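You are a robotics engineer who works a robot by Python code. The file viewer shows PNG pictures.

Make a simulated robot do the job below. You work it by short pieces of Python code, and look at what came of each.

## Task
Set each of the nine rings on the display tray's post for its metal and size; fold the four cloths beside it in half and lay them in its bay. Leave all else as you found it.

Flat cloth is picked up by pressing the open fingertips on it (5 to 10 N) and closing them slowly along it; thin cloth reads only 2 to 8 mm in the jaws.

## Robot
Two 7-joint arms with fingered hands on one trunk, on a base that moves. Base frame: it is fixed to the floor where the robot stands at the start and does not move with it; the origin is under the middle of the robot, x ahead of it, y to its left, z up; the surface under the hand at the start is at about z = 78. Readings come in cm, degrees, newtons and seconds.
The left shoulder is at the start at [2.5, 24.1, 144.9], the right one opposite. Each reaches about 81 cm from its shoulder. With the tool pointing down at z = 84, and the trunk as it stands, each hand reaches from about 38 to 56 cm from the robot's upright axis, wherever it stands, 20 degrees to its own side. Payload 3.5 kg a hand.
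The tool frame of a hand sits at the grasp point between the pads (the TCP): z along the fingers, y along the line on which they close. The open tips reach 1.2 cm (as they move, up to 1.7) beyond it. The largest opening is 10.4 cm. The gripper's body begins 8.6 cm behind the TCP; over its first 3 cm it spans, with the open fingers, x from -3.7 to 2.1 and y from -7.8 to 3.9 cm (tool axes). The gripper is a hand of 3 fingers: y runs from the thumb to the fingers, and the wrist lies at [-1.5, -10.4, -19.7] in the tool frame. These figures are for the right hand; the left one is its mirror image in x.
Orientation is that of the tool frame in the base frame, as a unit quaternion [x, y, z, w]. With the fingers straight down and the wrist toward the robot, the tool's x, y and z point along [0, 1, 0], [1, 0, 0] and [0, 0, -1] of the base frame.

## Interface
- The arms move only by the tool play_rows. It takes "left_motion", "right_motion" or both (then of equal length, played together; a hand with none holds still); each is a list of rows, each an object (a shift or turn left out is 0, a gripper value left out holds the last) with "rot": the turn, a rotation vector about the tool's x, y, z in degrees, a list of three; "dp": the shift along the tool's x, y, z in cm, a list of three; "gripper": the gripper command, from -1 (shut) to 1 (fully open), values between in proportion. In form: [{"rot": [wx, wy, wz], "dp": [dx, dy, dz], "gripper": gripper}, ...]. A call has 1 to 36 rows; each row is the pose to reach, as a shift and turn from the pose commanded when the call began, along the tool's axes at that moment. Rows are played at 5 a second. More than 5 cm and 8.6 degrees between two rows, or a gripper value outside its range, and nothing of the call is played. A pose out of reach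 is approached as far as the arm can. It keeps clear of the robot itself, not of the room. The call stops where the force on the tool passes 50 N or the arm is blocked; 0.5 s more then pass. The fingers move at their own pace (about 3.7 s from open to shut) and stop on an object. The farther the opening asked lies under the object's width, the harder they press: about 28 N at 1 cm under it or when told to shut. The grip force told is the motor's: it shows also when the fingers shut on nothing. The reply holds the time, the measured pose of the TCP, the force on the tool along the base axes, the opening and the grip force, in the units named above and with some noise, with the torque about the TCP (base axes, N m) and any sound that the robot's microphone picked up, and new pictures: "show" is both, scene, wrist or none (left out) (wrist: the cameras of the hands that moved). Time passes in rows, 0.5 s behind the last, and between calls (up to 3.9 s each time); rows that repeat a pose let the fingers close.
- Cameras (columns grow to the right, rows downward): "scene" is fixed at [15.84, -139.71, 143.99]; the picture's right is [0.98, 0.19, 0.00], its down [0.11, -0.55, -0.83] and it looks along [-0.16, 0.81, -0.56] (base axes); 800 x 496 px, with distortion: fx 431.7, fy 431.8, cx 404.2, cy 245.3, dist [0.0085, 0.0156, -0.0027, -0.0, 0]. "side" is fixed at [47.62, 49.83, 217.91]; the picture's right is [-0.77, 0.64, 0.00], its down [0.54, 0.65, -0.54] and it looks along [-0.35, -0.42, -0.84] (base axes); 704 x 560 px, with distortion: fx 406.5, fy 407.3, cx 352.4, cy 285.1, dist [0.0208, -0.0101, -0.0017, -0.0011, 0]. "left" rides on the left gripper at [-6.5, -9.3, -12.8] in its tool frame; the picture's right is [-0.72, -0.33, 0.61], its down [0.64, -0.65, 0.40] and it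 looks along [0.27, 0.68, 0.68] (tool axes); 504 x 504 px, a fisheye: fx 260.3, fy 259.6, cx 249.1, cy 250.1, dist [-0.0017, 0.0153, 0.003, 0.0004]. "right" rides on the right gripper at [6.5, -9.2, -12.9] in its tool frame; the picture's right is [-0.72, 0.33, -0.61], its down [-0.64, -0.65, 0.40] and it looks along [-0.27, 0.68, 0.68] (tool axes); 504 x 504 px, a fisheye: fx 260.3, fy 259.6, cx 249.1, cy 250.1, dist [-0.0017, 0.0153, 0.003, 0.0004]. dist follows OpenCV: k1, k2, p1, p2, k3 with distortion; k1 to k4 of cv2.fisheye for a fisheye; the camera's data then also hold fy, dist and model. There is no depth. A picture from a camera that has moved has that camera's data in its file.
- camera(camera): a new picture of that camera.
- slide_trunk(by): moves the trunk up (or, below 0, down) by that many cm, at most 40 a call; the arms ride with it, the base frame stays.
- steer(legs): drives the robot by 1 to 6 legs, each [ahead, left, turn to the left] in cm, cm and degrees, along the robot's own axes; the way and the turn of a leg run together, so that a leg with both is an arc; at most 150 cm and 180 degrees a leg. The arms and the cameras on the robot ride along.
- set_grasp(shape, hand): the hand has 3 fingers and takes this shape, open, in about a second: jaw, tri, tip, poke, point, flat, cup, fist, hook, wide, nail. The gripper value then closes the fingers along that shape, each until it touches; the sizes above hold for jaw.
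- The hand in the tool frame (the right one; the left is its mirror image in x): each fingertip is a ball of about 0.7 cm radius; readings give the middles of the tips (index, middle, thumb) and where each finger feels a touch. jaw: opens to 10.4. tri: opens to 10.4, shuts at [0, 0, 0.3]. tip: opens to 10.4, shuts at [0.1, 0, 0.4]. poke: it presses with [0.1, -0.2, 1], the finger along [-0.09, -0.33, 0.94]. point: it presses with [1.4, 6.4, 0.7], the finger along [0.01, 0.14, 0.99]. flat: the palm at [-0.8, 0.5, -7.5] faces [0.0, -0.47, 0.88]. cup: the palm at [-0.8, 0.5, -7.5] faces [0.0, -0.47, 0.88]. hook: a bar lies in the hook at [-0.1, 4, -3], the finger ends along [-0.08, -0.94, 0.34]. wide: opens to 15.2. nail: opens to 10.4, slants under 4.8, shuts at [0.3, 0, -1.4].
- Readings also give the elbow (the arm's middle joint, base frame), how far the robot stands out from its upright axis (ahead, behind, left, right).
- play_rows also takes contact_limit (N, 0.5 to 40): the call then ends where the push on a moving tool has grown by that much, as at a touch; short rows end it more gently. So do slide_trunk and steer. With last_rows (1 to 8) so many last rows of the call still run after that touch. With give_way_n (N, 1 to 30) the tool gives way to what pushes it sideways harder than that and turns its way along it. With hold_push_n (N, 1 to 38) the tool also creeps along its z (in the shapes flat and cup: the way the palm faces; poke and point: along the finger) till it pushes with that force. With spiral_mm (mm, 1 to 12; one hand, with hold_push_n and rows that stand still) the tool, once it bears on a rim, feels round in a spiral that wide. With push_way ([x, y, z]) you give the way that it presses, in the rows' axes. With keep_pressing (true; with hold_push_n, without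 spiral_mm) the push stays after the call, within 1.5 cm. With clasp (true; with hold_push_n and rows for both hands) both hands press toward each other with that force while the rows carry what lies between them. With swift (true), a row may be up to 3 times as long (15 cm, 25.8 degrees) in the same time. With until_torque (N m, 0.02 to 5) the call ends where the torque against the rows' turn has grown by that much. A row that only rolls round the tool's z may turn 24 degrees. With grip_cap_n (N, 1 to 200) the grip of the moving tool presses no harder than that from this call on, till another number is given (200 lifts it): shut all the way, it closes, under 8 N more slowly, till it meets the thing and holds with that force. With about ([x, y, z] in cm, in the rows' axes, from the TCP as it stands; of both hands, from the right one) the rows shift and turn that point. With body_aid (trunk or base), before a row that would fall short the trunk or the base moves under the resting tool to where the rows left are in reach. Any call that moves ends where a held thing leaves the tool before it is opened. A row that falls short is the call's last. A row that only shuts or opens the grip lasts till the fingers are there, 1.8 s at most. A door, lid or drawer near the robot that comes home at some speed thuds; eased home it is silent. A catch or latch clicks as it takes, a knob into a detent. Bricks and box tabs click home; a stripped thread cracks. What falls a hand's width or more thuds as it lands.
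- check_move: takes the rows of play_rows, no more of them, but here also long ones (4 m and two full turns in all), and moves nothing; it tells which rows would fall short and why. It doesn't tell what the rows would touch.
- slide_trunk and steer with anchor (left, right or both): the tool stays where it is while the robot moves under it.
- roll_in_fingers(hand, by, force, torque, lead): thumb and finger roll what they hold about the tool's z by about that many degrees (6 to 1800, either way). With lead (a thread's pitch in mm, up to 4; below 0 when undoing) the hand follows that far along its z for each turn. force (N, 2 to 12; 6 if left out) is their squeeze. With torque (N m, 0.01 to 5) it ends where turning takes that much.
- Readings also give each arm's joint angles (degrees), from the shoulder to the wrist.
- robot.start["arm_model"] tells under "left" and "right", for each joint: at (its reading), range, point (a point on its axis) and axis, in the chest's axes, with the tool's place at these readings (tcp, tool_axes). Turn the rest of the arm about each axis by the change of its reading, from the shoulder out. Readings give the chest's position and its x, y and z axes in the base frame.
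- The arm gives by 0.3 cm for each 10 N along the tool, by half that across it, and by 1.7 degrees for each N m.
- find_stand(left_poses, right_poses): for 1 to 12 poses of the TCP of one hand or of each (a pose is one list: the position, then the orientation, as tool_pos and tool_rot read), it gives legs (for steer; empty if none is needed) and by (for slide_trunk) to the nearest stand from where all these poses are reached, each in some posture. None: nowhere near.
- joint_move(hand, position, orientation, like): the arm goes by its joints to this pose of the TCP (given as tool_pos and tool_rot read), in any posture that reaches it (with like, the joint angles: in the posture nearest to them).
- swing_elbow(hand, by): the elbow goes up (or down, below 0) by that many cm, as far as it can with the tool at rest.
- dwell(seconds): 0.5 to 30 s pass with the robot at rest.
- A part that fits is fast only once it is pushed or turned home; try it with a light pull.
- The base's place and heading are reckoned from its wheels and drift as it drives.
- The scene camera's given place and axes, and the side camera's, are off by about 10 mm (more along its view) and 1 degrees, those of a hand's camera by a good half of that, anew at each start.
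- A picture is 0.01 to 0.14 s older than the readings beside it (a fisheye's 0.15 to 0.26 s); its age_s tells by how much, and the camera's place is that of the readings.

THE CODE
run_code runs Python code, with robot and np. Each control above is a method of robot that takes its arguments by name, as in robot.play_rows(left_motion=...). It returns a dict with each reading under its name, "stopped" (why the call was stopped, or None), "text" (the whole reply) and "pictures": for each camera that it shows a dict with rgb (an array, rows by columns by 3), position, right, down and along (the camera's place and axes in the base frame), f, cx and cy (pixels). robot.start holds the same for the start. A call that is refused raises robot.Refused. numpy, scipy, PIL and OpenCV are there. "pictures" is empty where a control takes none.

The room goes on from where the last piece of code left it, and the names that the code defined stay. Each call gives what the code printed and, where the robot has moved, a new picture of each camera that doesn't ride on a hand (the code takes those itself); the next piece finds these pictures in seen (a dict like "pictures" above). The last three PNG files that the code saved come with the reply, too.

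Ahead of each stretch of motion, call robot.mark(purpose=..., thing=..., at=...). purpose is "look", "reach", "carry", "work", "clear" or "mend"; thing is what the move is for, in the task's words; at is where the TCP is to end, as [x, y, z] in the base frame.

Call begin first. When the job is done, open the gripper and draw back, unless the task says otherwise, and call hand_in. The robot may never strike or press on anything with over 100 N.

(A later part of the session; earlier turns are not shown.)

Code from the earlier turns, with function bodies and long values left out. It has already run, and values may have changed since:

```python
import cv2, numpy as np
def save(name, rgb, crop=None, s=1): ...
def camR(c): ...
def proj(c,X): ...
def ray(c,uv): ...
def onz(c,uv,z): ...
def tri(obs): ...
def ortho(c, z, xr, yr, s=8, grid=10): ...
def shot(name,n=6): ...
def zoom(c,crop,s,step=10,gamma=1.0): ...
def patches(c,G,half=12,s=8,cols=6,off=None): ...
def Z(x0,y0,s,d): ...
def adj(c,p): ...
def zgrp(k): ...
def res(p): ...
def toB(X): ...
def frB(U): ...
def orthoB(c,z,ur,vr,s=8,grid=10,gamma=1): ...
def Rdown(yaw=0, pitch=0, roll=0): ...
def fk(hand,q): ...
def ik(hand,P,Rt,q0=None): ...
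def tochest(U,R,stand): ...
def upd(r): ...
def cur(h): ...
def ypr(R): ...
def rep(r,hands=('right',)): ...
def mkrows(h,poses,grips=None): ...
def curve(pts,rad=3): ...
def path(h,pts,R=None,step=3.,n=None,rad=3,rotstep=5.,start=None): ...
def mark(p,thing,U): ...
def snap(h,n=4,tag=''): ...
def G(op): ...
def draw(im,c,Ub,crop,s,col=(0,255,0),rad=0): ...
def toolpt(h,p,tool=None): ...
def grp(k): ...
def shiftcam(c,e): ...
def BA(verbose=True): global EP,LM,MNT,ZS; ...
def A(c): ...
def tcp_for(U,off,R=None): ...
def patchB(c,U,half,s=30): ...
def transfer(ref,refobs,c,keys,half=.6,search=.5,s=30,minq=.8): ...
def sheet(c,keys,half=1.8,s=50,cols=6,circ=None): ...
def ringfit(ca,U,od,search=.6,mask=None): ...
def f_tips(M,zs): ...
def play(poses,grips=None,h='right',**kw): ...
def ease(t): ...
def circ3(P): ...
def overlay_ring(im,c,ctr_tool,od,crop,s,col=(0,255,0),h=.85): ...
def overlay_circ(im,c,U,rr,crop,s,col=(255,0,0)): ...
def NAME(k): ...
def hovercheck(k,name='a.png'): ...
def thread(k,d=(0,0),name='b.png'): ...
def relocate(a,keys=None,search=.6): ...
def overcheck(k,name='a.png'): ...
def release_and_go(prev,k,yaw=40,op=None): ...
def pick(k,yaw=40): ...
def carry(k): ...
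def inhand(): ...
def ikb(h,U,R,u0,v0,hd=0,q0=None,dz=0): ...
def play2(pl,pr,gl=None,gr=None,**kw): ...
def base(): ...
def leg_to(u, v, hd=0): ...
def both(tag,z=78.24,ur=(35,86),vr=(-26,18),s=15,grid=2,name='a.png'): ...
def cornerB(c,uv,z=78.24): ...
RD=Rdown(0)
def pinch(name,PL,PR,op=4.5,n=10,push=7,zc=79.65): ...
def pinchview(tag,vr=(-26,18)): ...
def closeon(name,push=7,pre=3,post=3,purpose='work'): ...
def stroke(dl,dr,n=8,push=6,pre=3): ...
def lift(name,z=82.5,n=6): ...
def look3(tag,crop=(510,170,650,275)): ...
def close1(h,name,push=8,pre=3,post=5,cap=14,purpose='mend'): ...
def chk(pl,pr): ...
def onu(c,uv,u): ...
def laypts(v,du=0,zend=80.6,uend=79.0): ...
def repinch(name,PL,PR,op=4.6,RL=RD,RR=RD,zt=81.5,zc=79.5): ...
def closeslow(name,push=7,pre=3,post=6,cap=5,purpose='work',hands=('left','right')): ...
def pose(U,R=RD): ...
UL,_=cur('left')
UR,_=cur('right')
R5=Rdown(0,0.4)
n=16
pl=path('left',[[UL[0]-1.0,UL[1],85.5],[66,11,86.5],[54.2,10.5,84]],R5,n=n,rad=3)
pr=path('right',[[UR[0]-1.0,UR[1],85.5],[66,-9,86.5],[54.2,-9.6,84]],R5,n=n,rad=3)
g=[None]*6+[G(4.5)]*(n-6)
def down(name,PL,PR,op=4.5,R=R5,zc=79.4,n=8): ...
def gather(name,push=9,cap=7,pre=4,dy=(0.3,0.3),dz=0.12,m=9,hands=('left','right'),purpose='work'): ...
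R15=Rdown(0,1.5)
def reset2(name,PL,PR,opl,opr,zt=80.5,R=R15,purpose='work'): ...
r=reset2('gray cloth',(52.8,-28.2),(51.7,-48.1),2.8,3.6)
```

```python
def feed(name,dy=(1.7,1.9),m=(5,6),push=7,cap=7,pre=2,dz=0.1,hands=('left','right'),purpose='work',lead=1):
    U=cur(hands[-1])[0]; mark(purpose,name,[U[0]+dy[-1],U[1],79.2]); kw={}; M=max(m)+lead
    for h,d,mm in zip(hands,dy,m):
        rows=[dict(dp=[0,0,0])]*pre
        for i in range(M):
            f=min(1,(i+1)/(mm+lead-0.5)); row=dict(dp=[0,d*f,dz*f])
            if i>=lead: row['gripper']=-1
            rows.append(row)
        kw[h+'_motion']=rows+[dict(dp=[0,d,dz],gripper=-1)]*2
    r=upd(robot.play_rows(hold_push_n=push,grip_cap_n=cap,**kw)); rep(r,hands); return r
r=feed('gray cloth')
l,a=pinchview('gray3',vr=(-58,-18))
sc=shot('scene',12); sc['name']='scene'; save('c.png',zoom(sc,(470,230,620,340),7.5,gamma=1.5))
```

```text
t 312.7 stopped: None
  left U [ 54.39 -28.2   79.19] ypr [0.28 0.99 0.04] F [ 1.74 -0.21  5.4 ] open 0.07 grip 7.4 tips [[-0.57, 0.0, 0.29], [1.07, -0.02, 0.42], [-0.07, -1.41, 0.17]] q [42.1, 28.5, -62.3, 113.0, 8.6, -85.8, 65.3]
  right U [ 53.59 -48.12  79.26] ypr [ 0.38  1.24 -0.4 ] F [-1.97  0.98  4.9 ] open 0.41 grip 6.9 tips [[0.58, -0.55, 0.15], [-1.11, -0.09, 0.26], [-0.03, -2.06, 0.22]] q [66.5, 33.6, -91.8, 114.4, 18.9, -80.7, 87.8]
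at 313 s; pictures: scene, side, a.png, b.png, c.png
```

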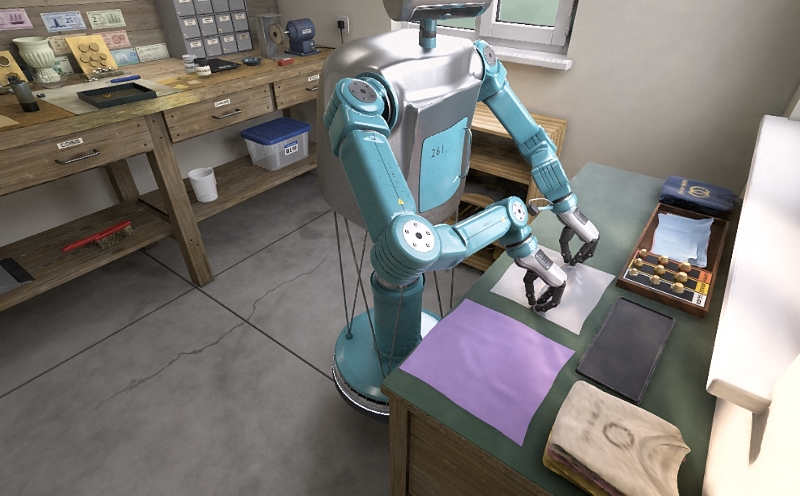

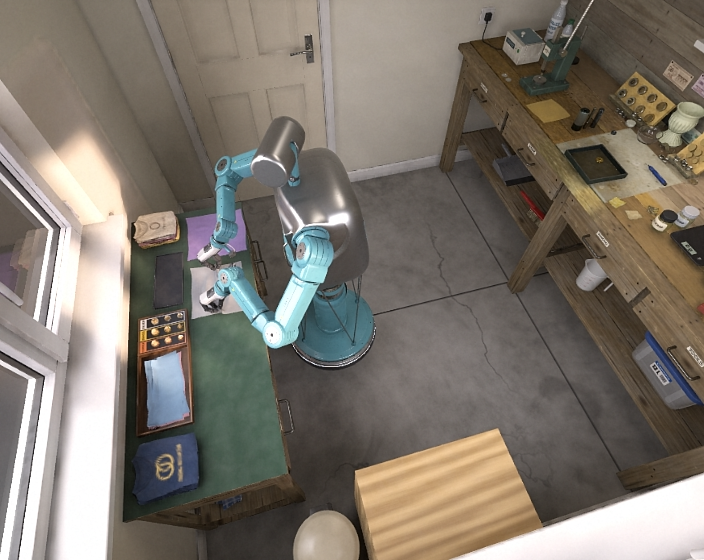

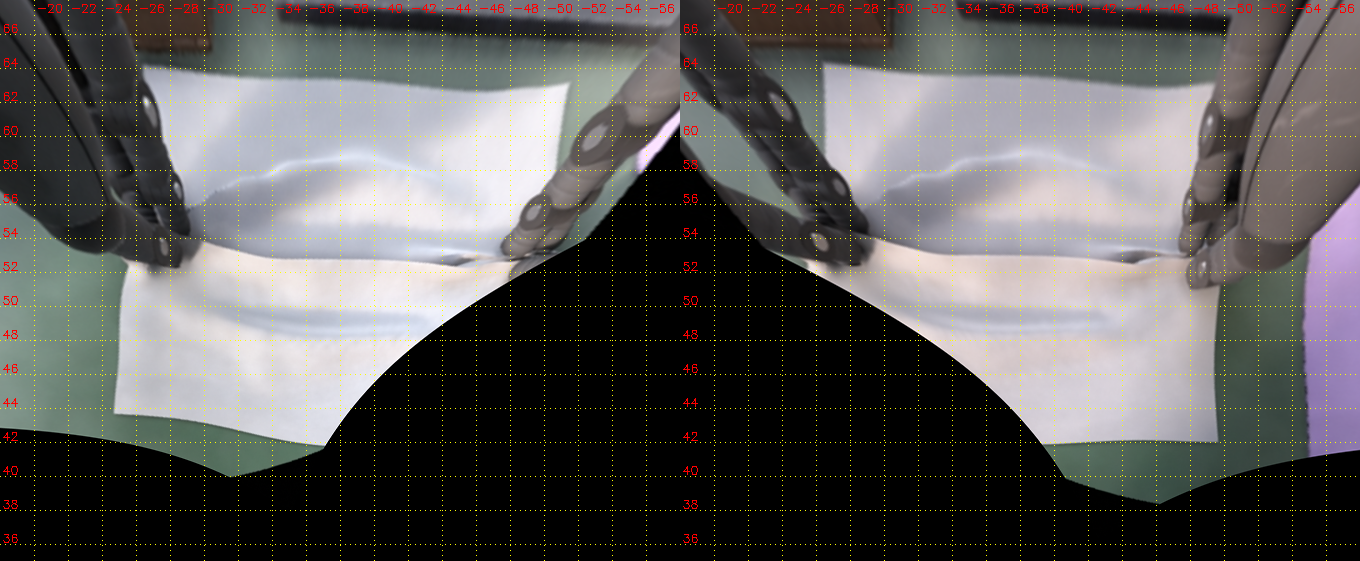

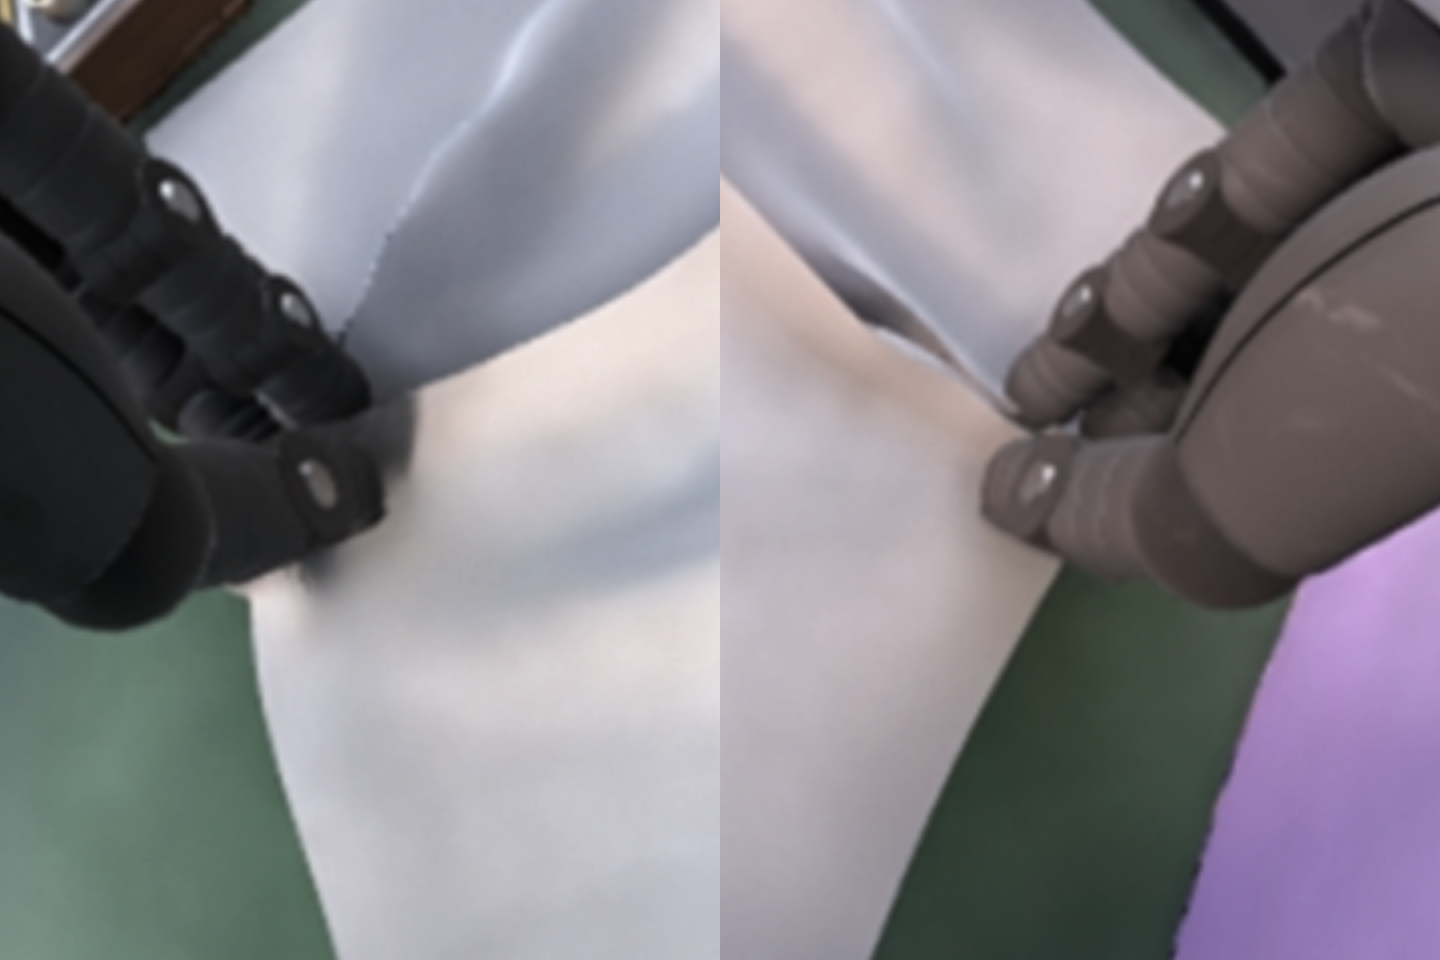

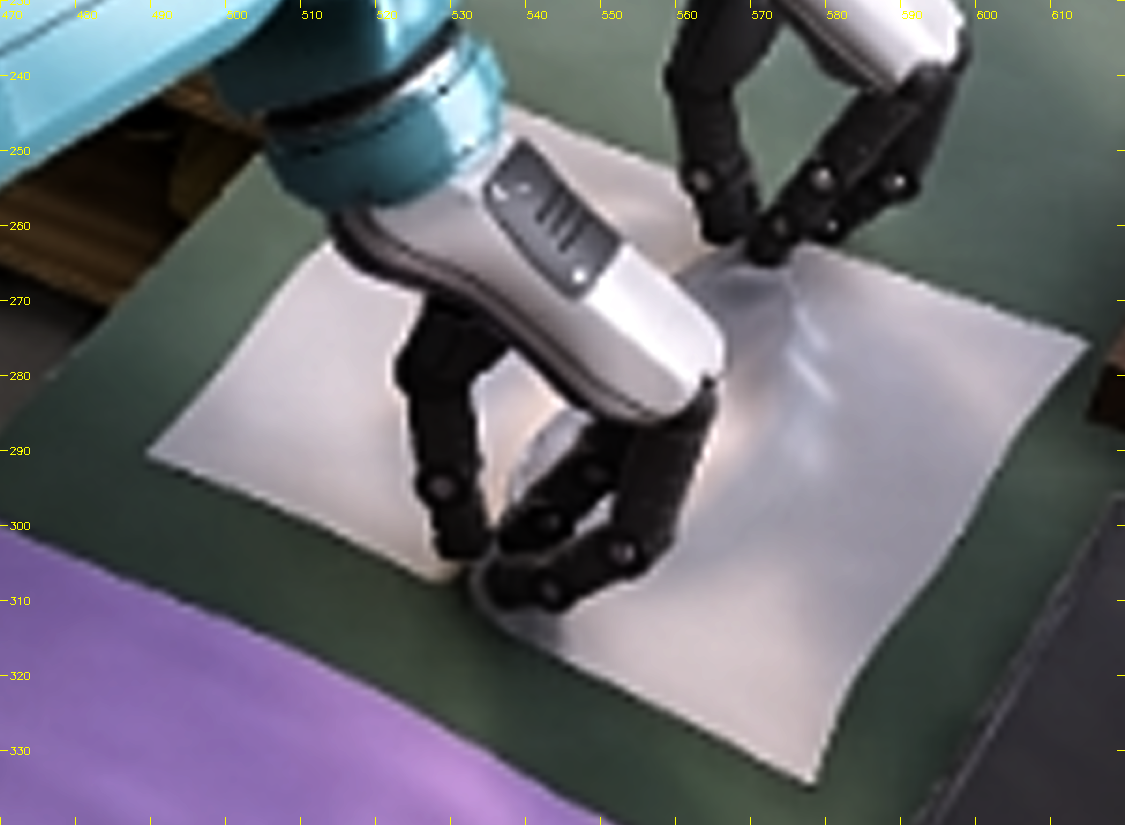

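```python
def squeezelift(name,z=84,n=9,cap=11):
    UL,_=cur('left'); UR,_=cur('right')
    mark('work',name,[UR[0],UR[1],92])
    rl=[dict(gripper=-1)]*2+mkrows('left',path('left',[[UL[0],UL[1],z]],RD,n=n)); rr=[dict(gripper=-1)]*2+mkrows('right',path('right',[[UR[0],UR[1],z]],RD,n=n))
    r=upd(robot.play_rows(left_motion=rl,right_motion=rr,grip_cap_n=cap)); rep(r,('left','right')); return r
r=squeezelift('gray cloth',z=83)
l,a=pinchview('gray4',vr=(-58,-18))
sc=shot('scene',12); sc['name']='scene'; save('c.png',zoom(sc,(470,230,620,340),7.5,gamma=1.5))
```

```text
t 315.3 stopped: None
  left U [ 54.29 -28.19  82.69] ypr [-0.2  -0.25  0.03] F [ 0.34  0.7  -1.1 ] open 0.0 grip 11.5 tips [[-0.88, -0.16, 0.39], [1.01, -0.28, 0.31], [-0.15, -1.39, 0.24]] q [44.8, 28.3, -59.5, 116.9, 13.5, -91.7, 63.0]
  right U [ 53.68 -48.2   82.79] ypr [-0.2   0.38  0.16] F [ 0.75 -0.21  0.9 ] open 0.0 grip 11.2 tips [[0.62, -0.5, 0.07], [-1.05, -0.38, 0.26], [0.06, -1.79, 0.22]] q [69.1, 34.7, -88.3, 118.3, 24.2, -84.6, 86.2]
at 315 s; pictures: scene, side, a.png, b.png, c.png
```

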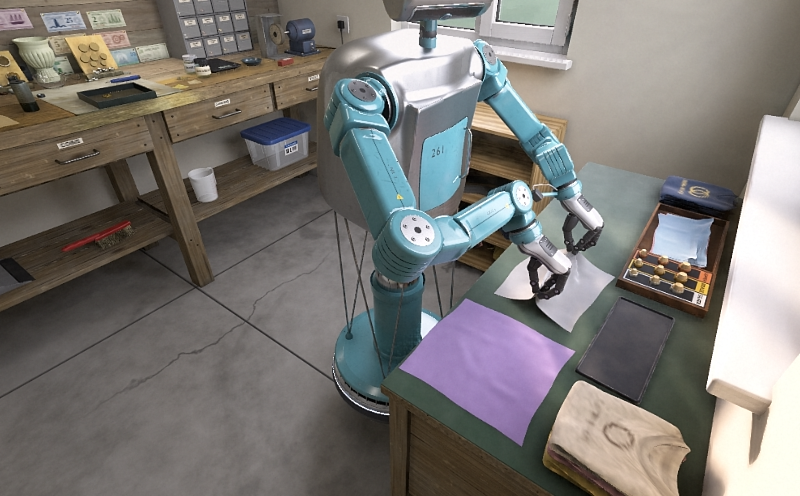

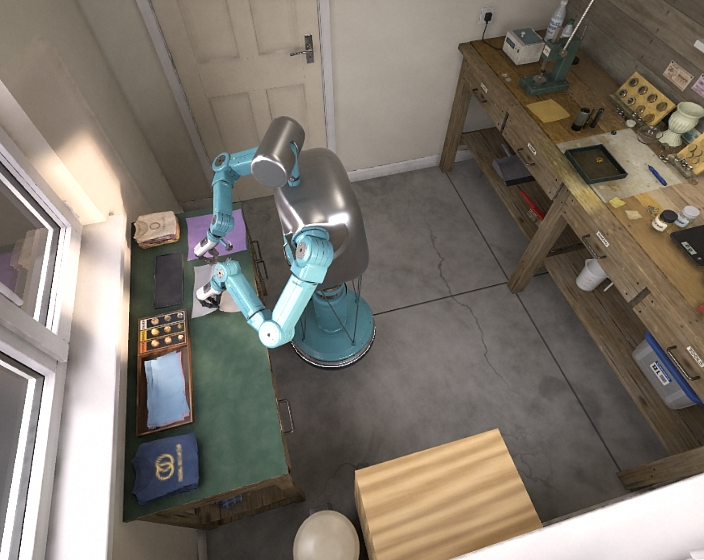

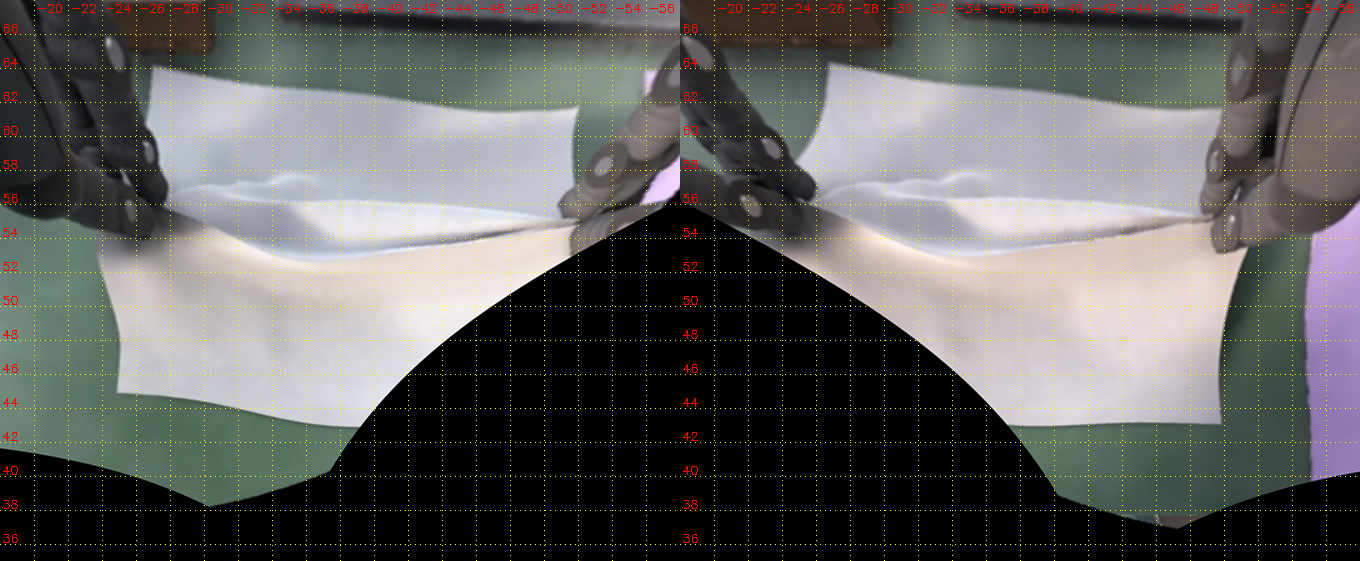

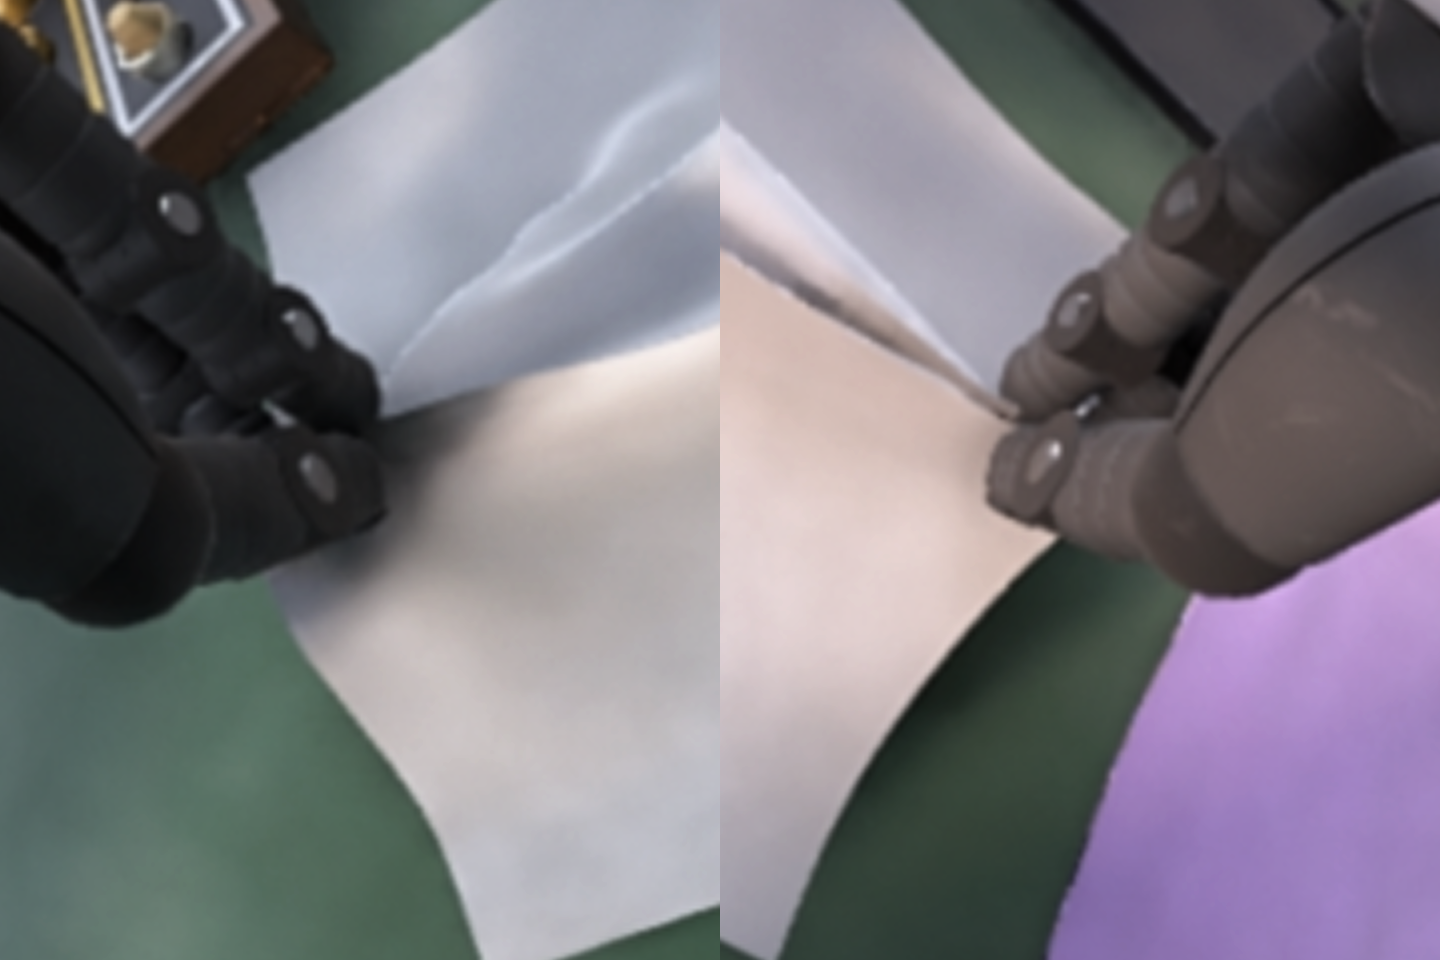

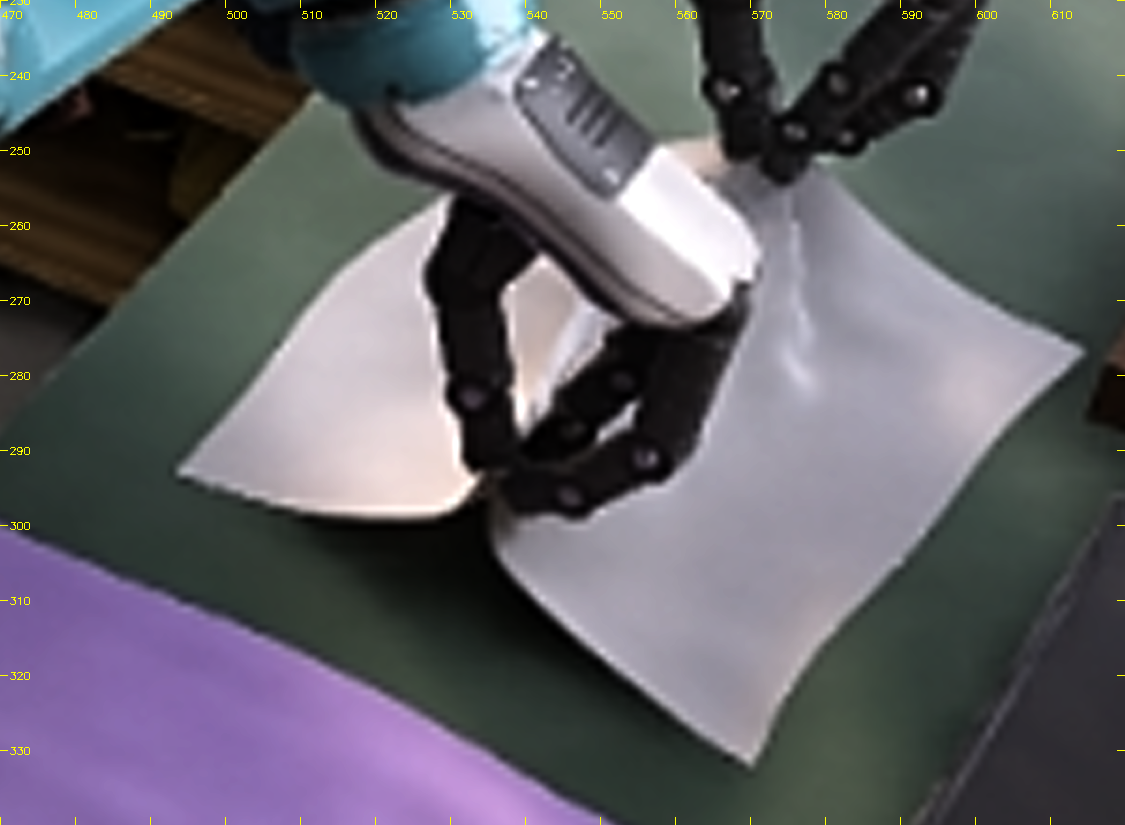

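```python
mark('work','gray cloth',[57.4,-48.2,92])
n=12
pl=path('left',[[54.6,-28.15,90.5],[57.0,-28.15,92]],RD,n=n,rad=3); pr=path('right',[[54.8,-48.25,90.5],[57.4,-48.25,92]],RD,n=n,rad=3)
r=play2(pl,pr); rep(r,('left','right'))
l,a,sc=look3('grayhang',crop=(500,180,680,330))
```

```text
t 318.0 stopped: None
  left U [ 57.01 -28.13  92.04] ypr [0.21 0.19 0.29] F [-0.35  0.28 -0.9 ] open 0.0 grip 11.3 tips [[-0.88, -0.16, 0.39], [1.01, -0.28, 0.31], [-0.15, -1.39, 0.24]] q [55.8, 24.9, -52.8, 118.2, 23.3, -103.3, 59.2]
  right U [ 57.46 -48.26  92.02] ypr [-0.2  -0.06 -0.1 ] F [0.42 0.3  0.8 ] open 0.0 grip 11.6 tips [[0.62, -0.5, 0.07], [-1.05, -0.38, 0.26], [0.06, -1.79, 0.22]] q [79.6, 33.7, -80.0, 116.8, 39.1, -89.6, 78.9]
at 319 s; pictures: scene, side, b.png, c.png
```

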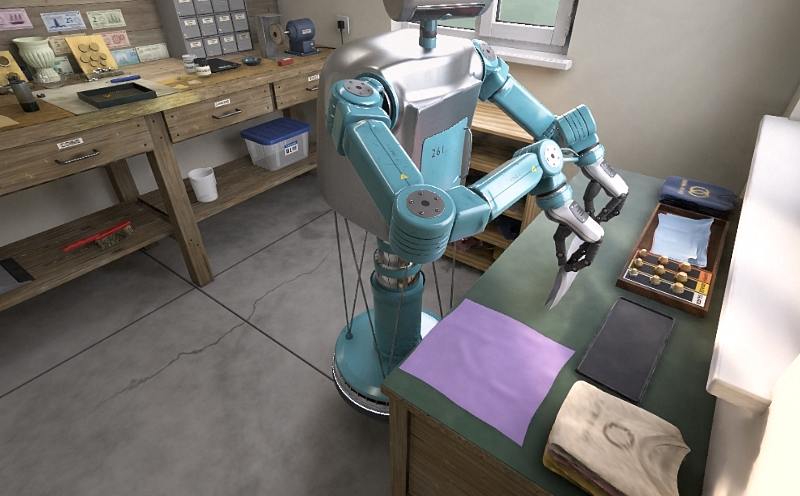

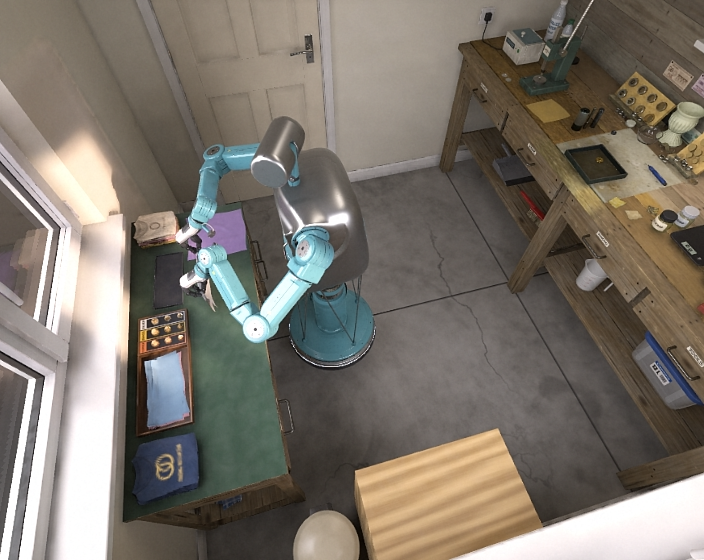

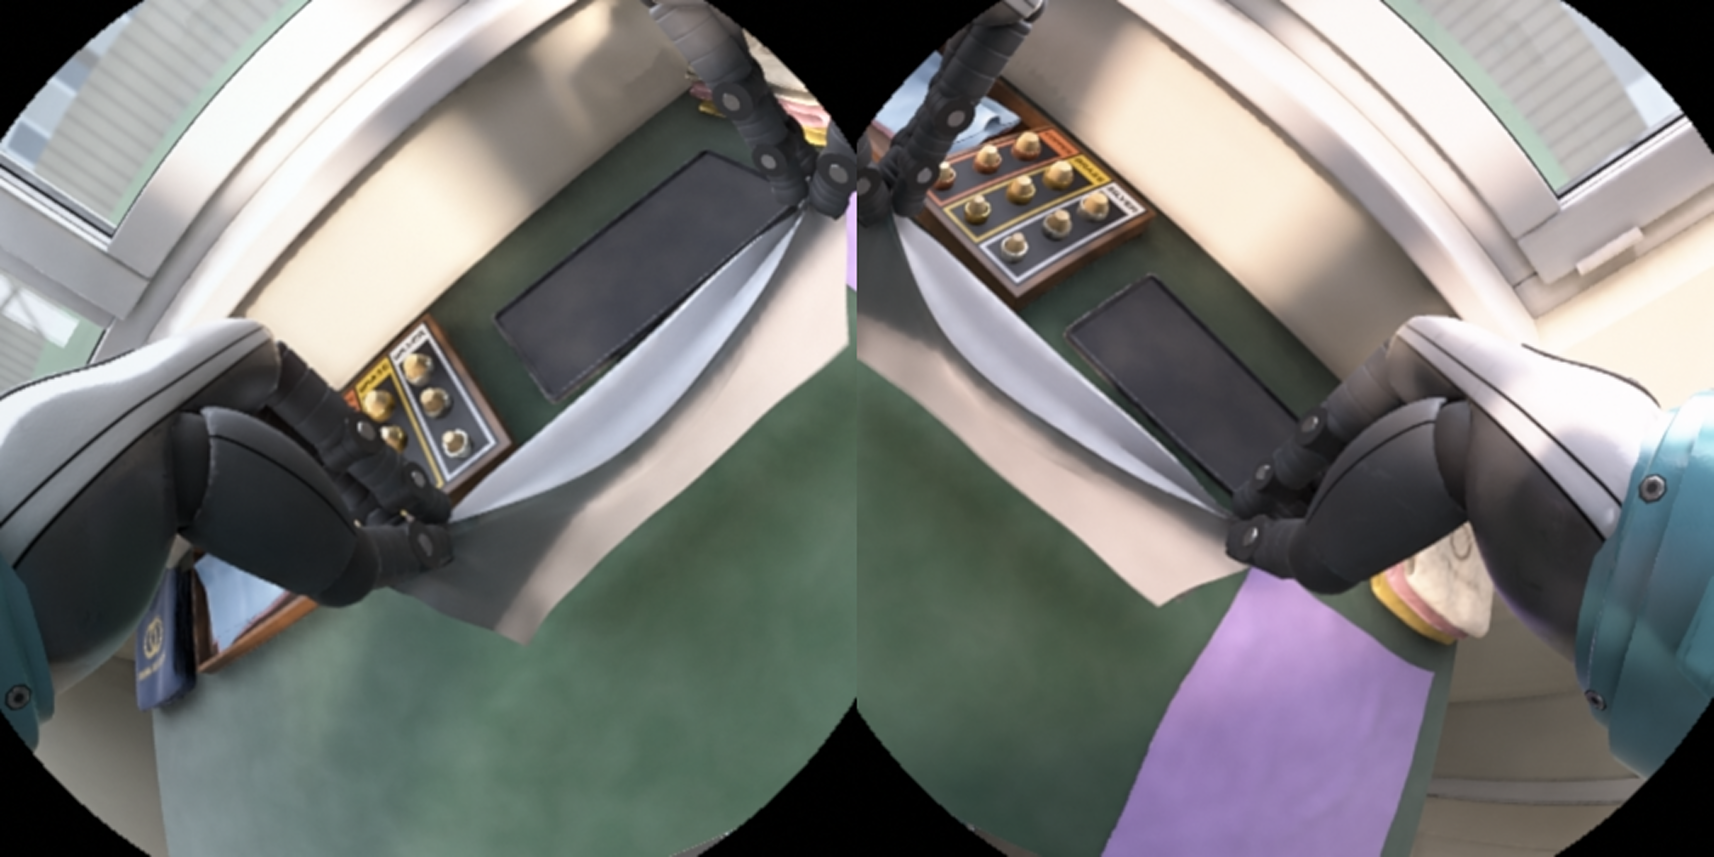

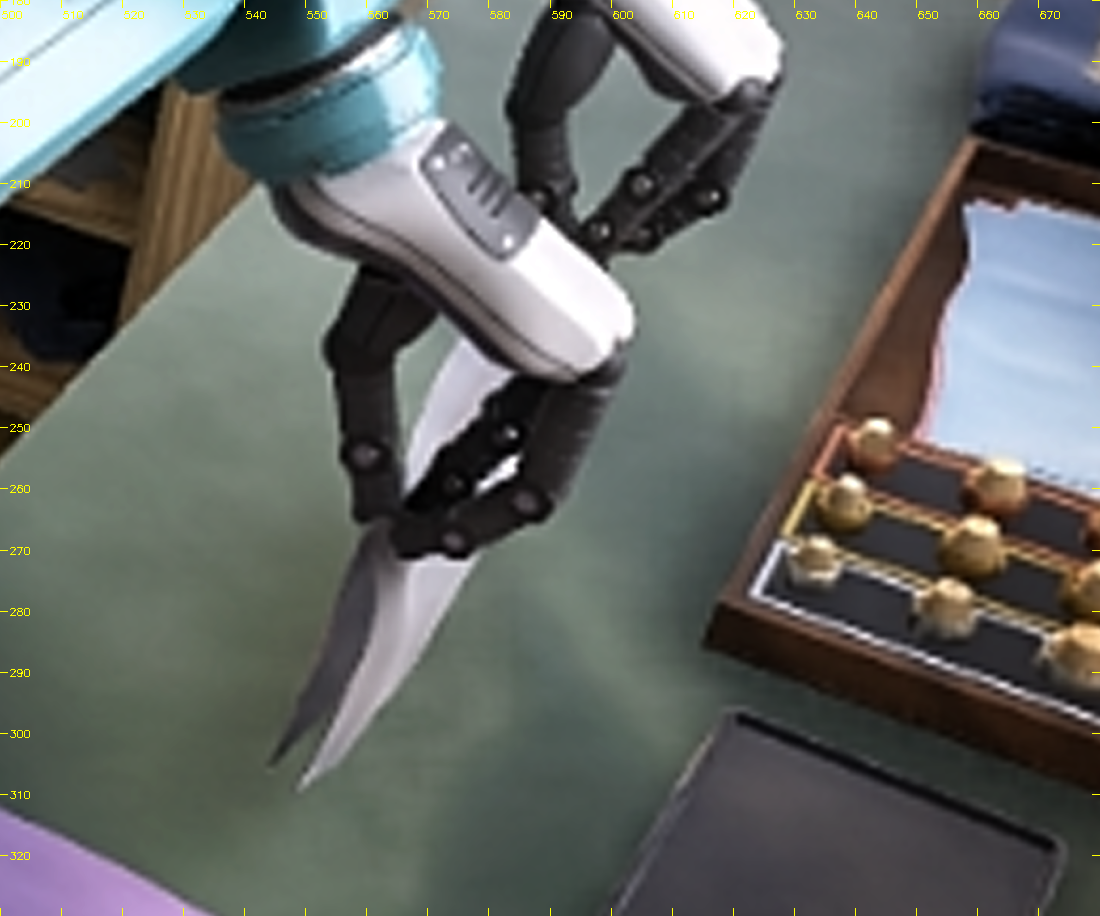

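```python
mark('carry','gray cloth',[59.7,-9.2,92])
r=upd(robot.steer(legs=[leg_to(9.7,0.5)])); rep(r,('left','right')); print(base())
l,a,sc=look3('hang',crop=(560,130,720,260))
save('a.png',np.hstack([orthoB(A(c),80.35,(52,88),(-22,22),17,grid=2) for c in (l,a)]))
```

```text
t 321.9 stopped: None
  left U [59.46 11.29 92.02] ypr [-0.04  0.19  0.29] F [-0.19  0.9  -1.1 ] open 0.0 grip 11.5 tips [[-0.88, -0.16, 0.39], [1.01, -0.28, 0.31], [-0.15, -1.39, 0.24]] q [55.7, 25.0, -52.9, 118.2, 23.3, -103.2, 59.2]
  right U [59.85 -8.85 92.01] ypr [-0.45 -0.06 -0.1 ] F [0.59 0.15 1.3 ] open 0.0 grip 10.9 tips [[0.62, -0.5, 0.07], [-1.05, -0.38, 0.26], [0.06, -1.79, 0.22]] q [79.6, 33.7, -80.1, 116.8, 39.1, -89.7, 78.9]
[ 9.72  1.69 -0.6 ]
at 323 s; pictures: scene, side, b.png, c.png, a.png
```

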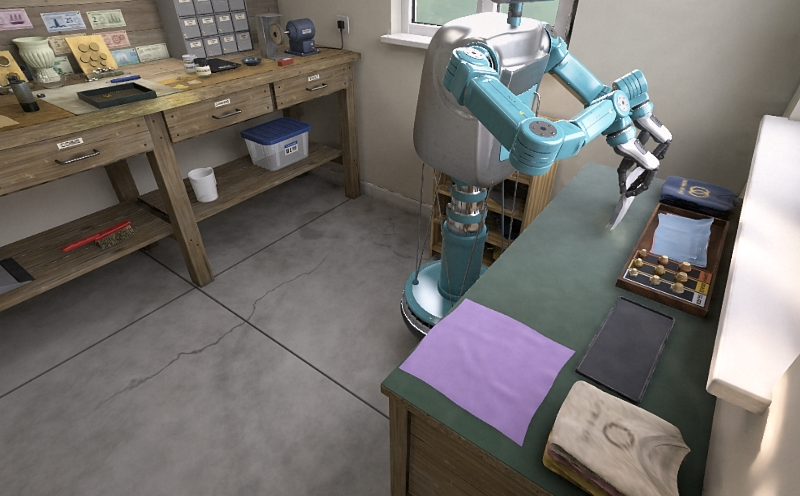

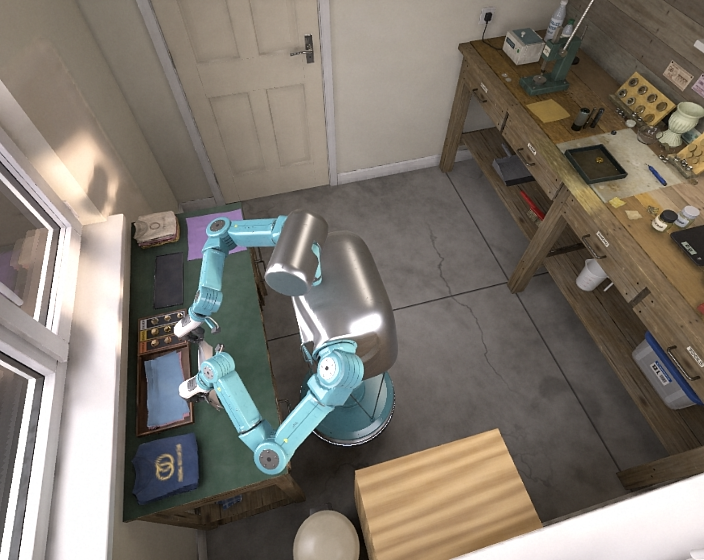

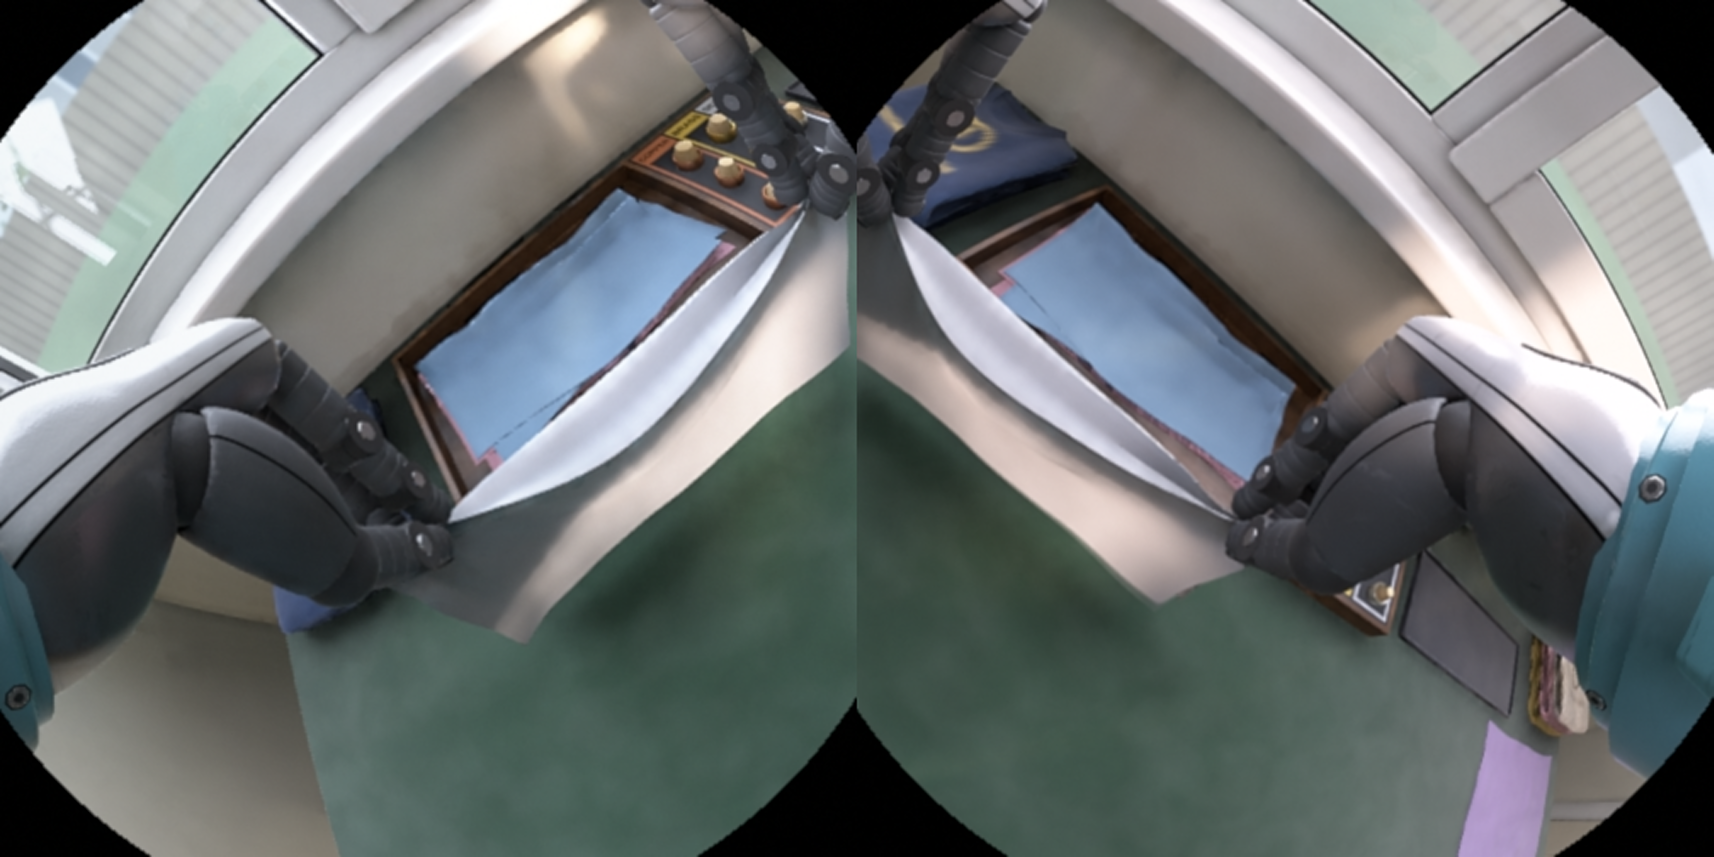

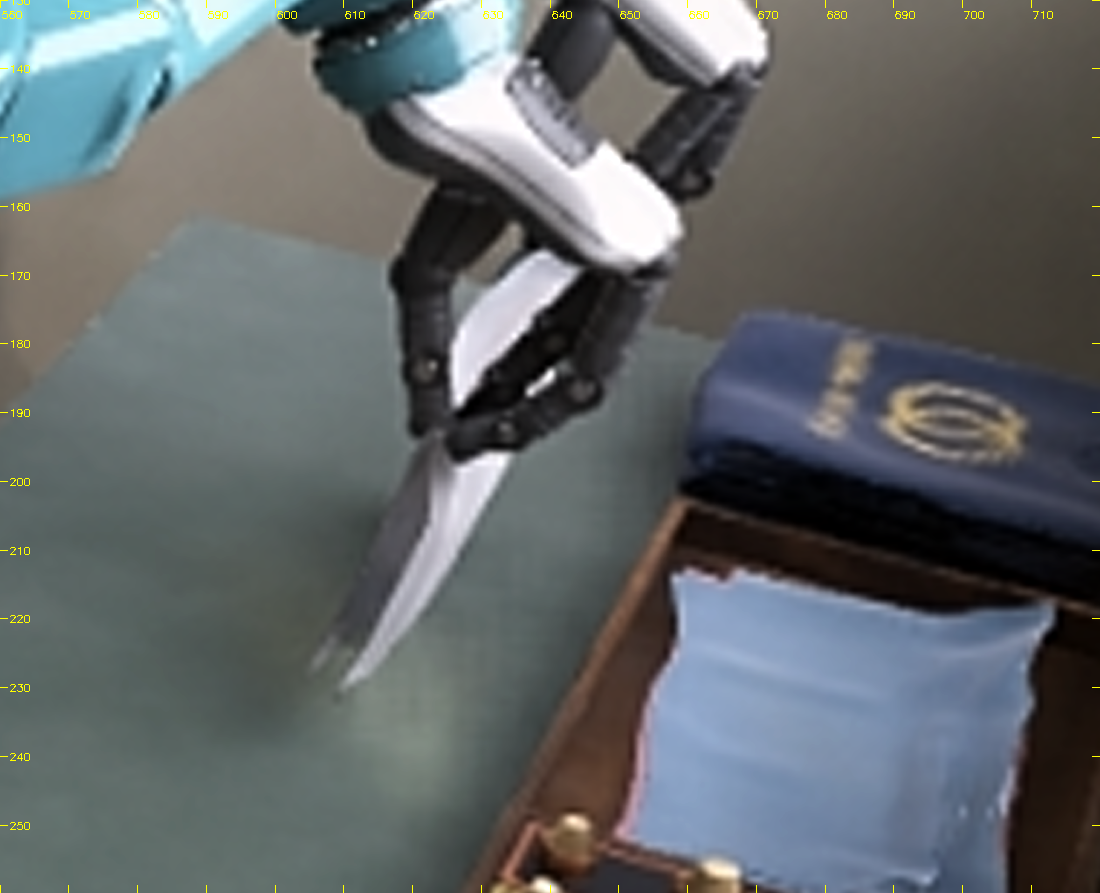

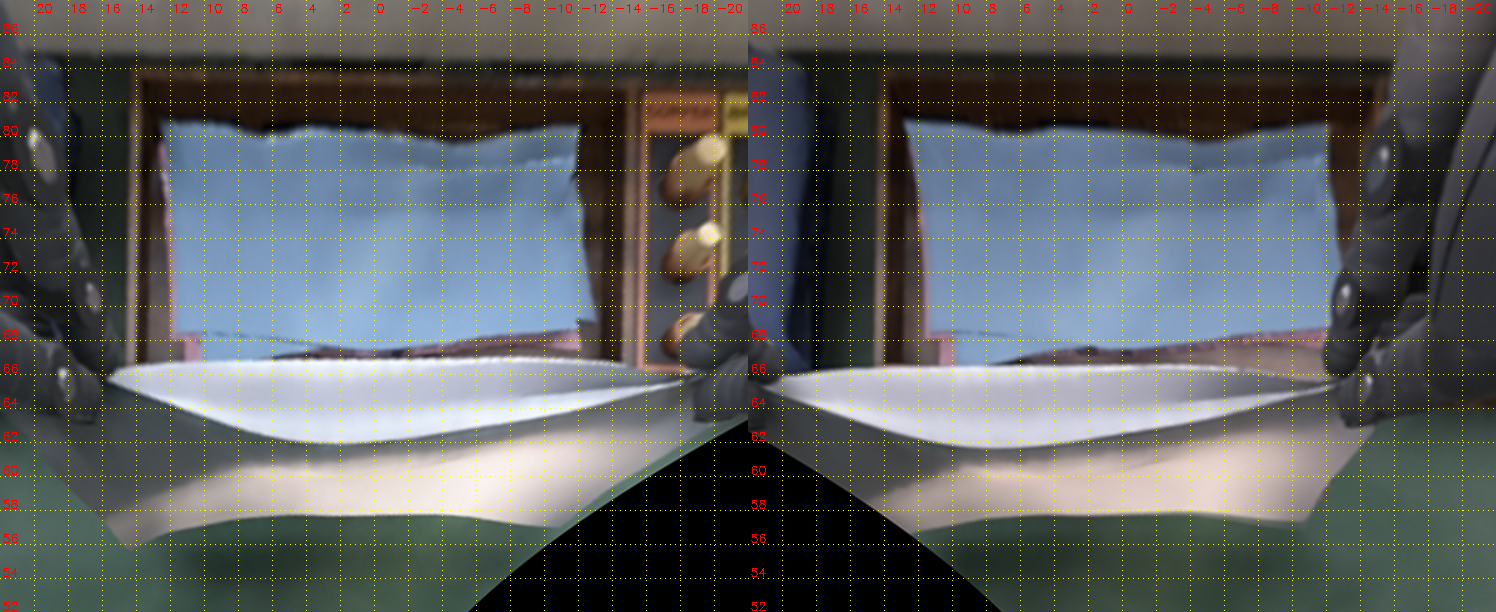

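```python
vl,vr_=9.85,-10.3
mark('carry','gray cloth',[79.6,vr_,81.5])
n=22
pl=path('left',laypts(vl,0.9,81.5),RD,n=n,rad=3); pr=path('right',laypts(vr_,0.6,81.5),RD,n=n,rad=3)
r=chk(pl,pr)
if 'every row is in reach' in r['text']:
    r=play2(pl,pr); rep(r,('left','right'))
    l,a,sc=look3('laid',crop=(600,170,760,300))
    both('laid',z=79.5,ur=(58,88),vr=(-22,22),s=17)
```

```text
every row is in reach
left fingertips at the last pose, as now bent (base frame): [[76.4, -24.4, 81.2], [77.1, -22.6, 81.2], [75.6, -23.2, 81.2]]
right fingertips at the last pose, as now bent (base frame): [[68.2, -41.2, 81.4], [67.6, -42.8, 81.2], [66.8, -41.3, 81.3]]
t 327.2 stopped: None
  left U [79.87  9.92 81.51] ypr [-0.04  0.19 -0.12] F [-0.38  0.6  -0.1 ] open 0.0 grip 11.0 tips [[-0.88, -0.16, 0.39], [1.01, -0.28, 0.31], [-0.15, -1.39, 0.24]] q [69.4, 1.0, -52.7, 39.7, 23.2, -56.1, 37.1]
  right U [ 79.6  -10.13  81.58] ypr [0.12 0.22 0.13] F [-0.23  0.99  1.1 ] open 0.0 grip 10.8 tips [[0.62, -0.5, 0.07], [-1.05, -0.38, 0.26], [0.06, -1.79, 0.22]] q [77.0, 9.5, -78.9, 44.7, 43.9, -50.9, 45.7]
at 327 s; pictures: scene, side, b.png, c.png, a.png
```

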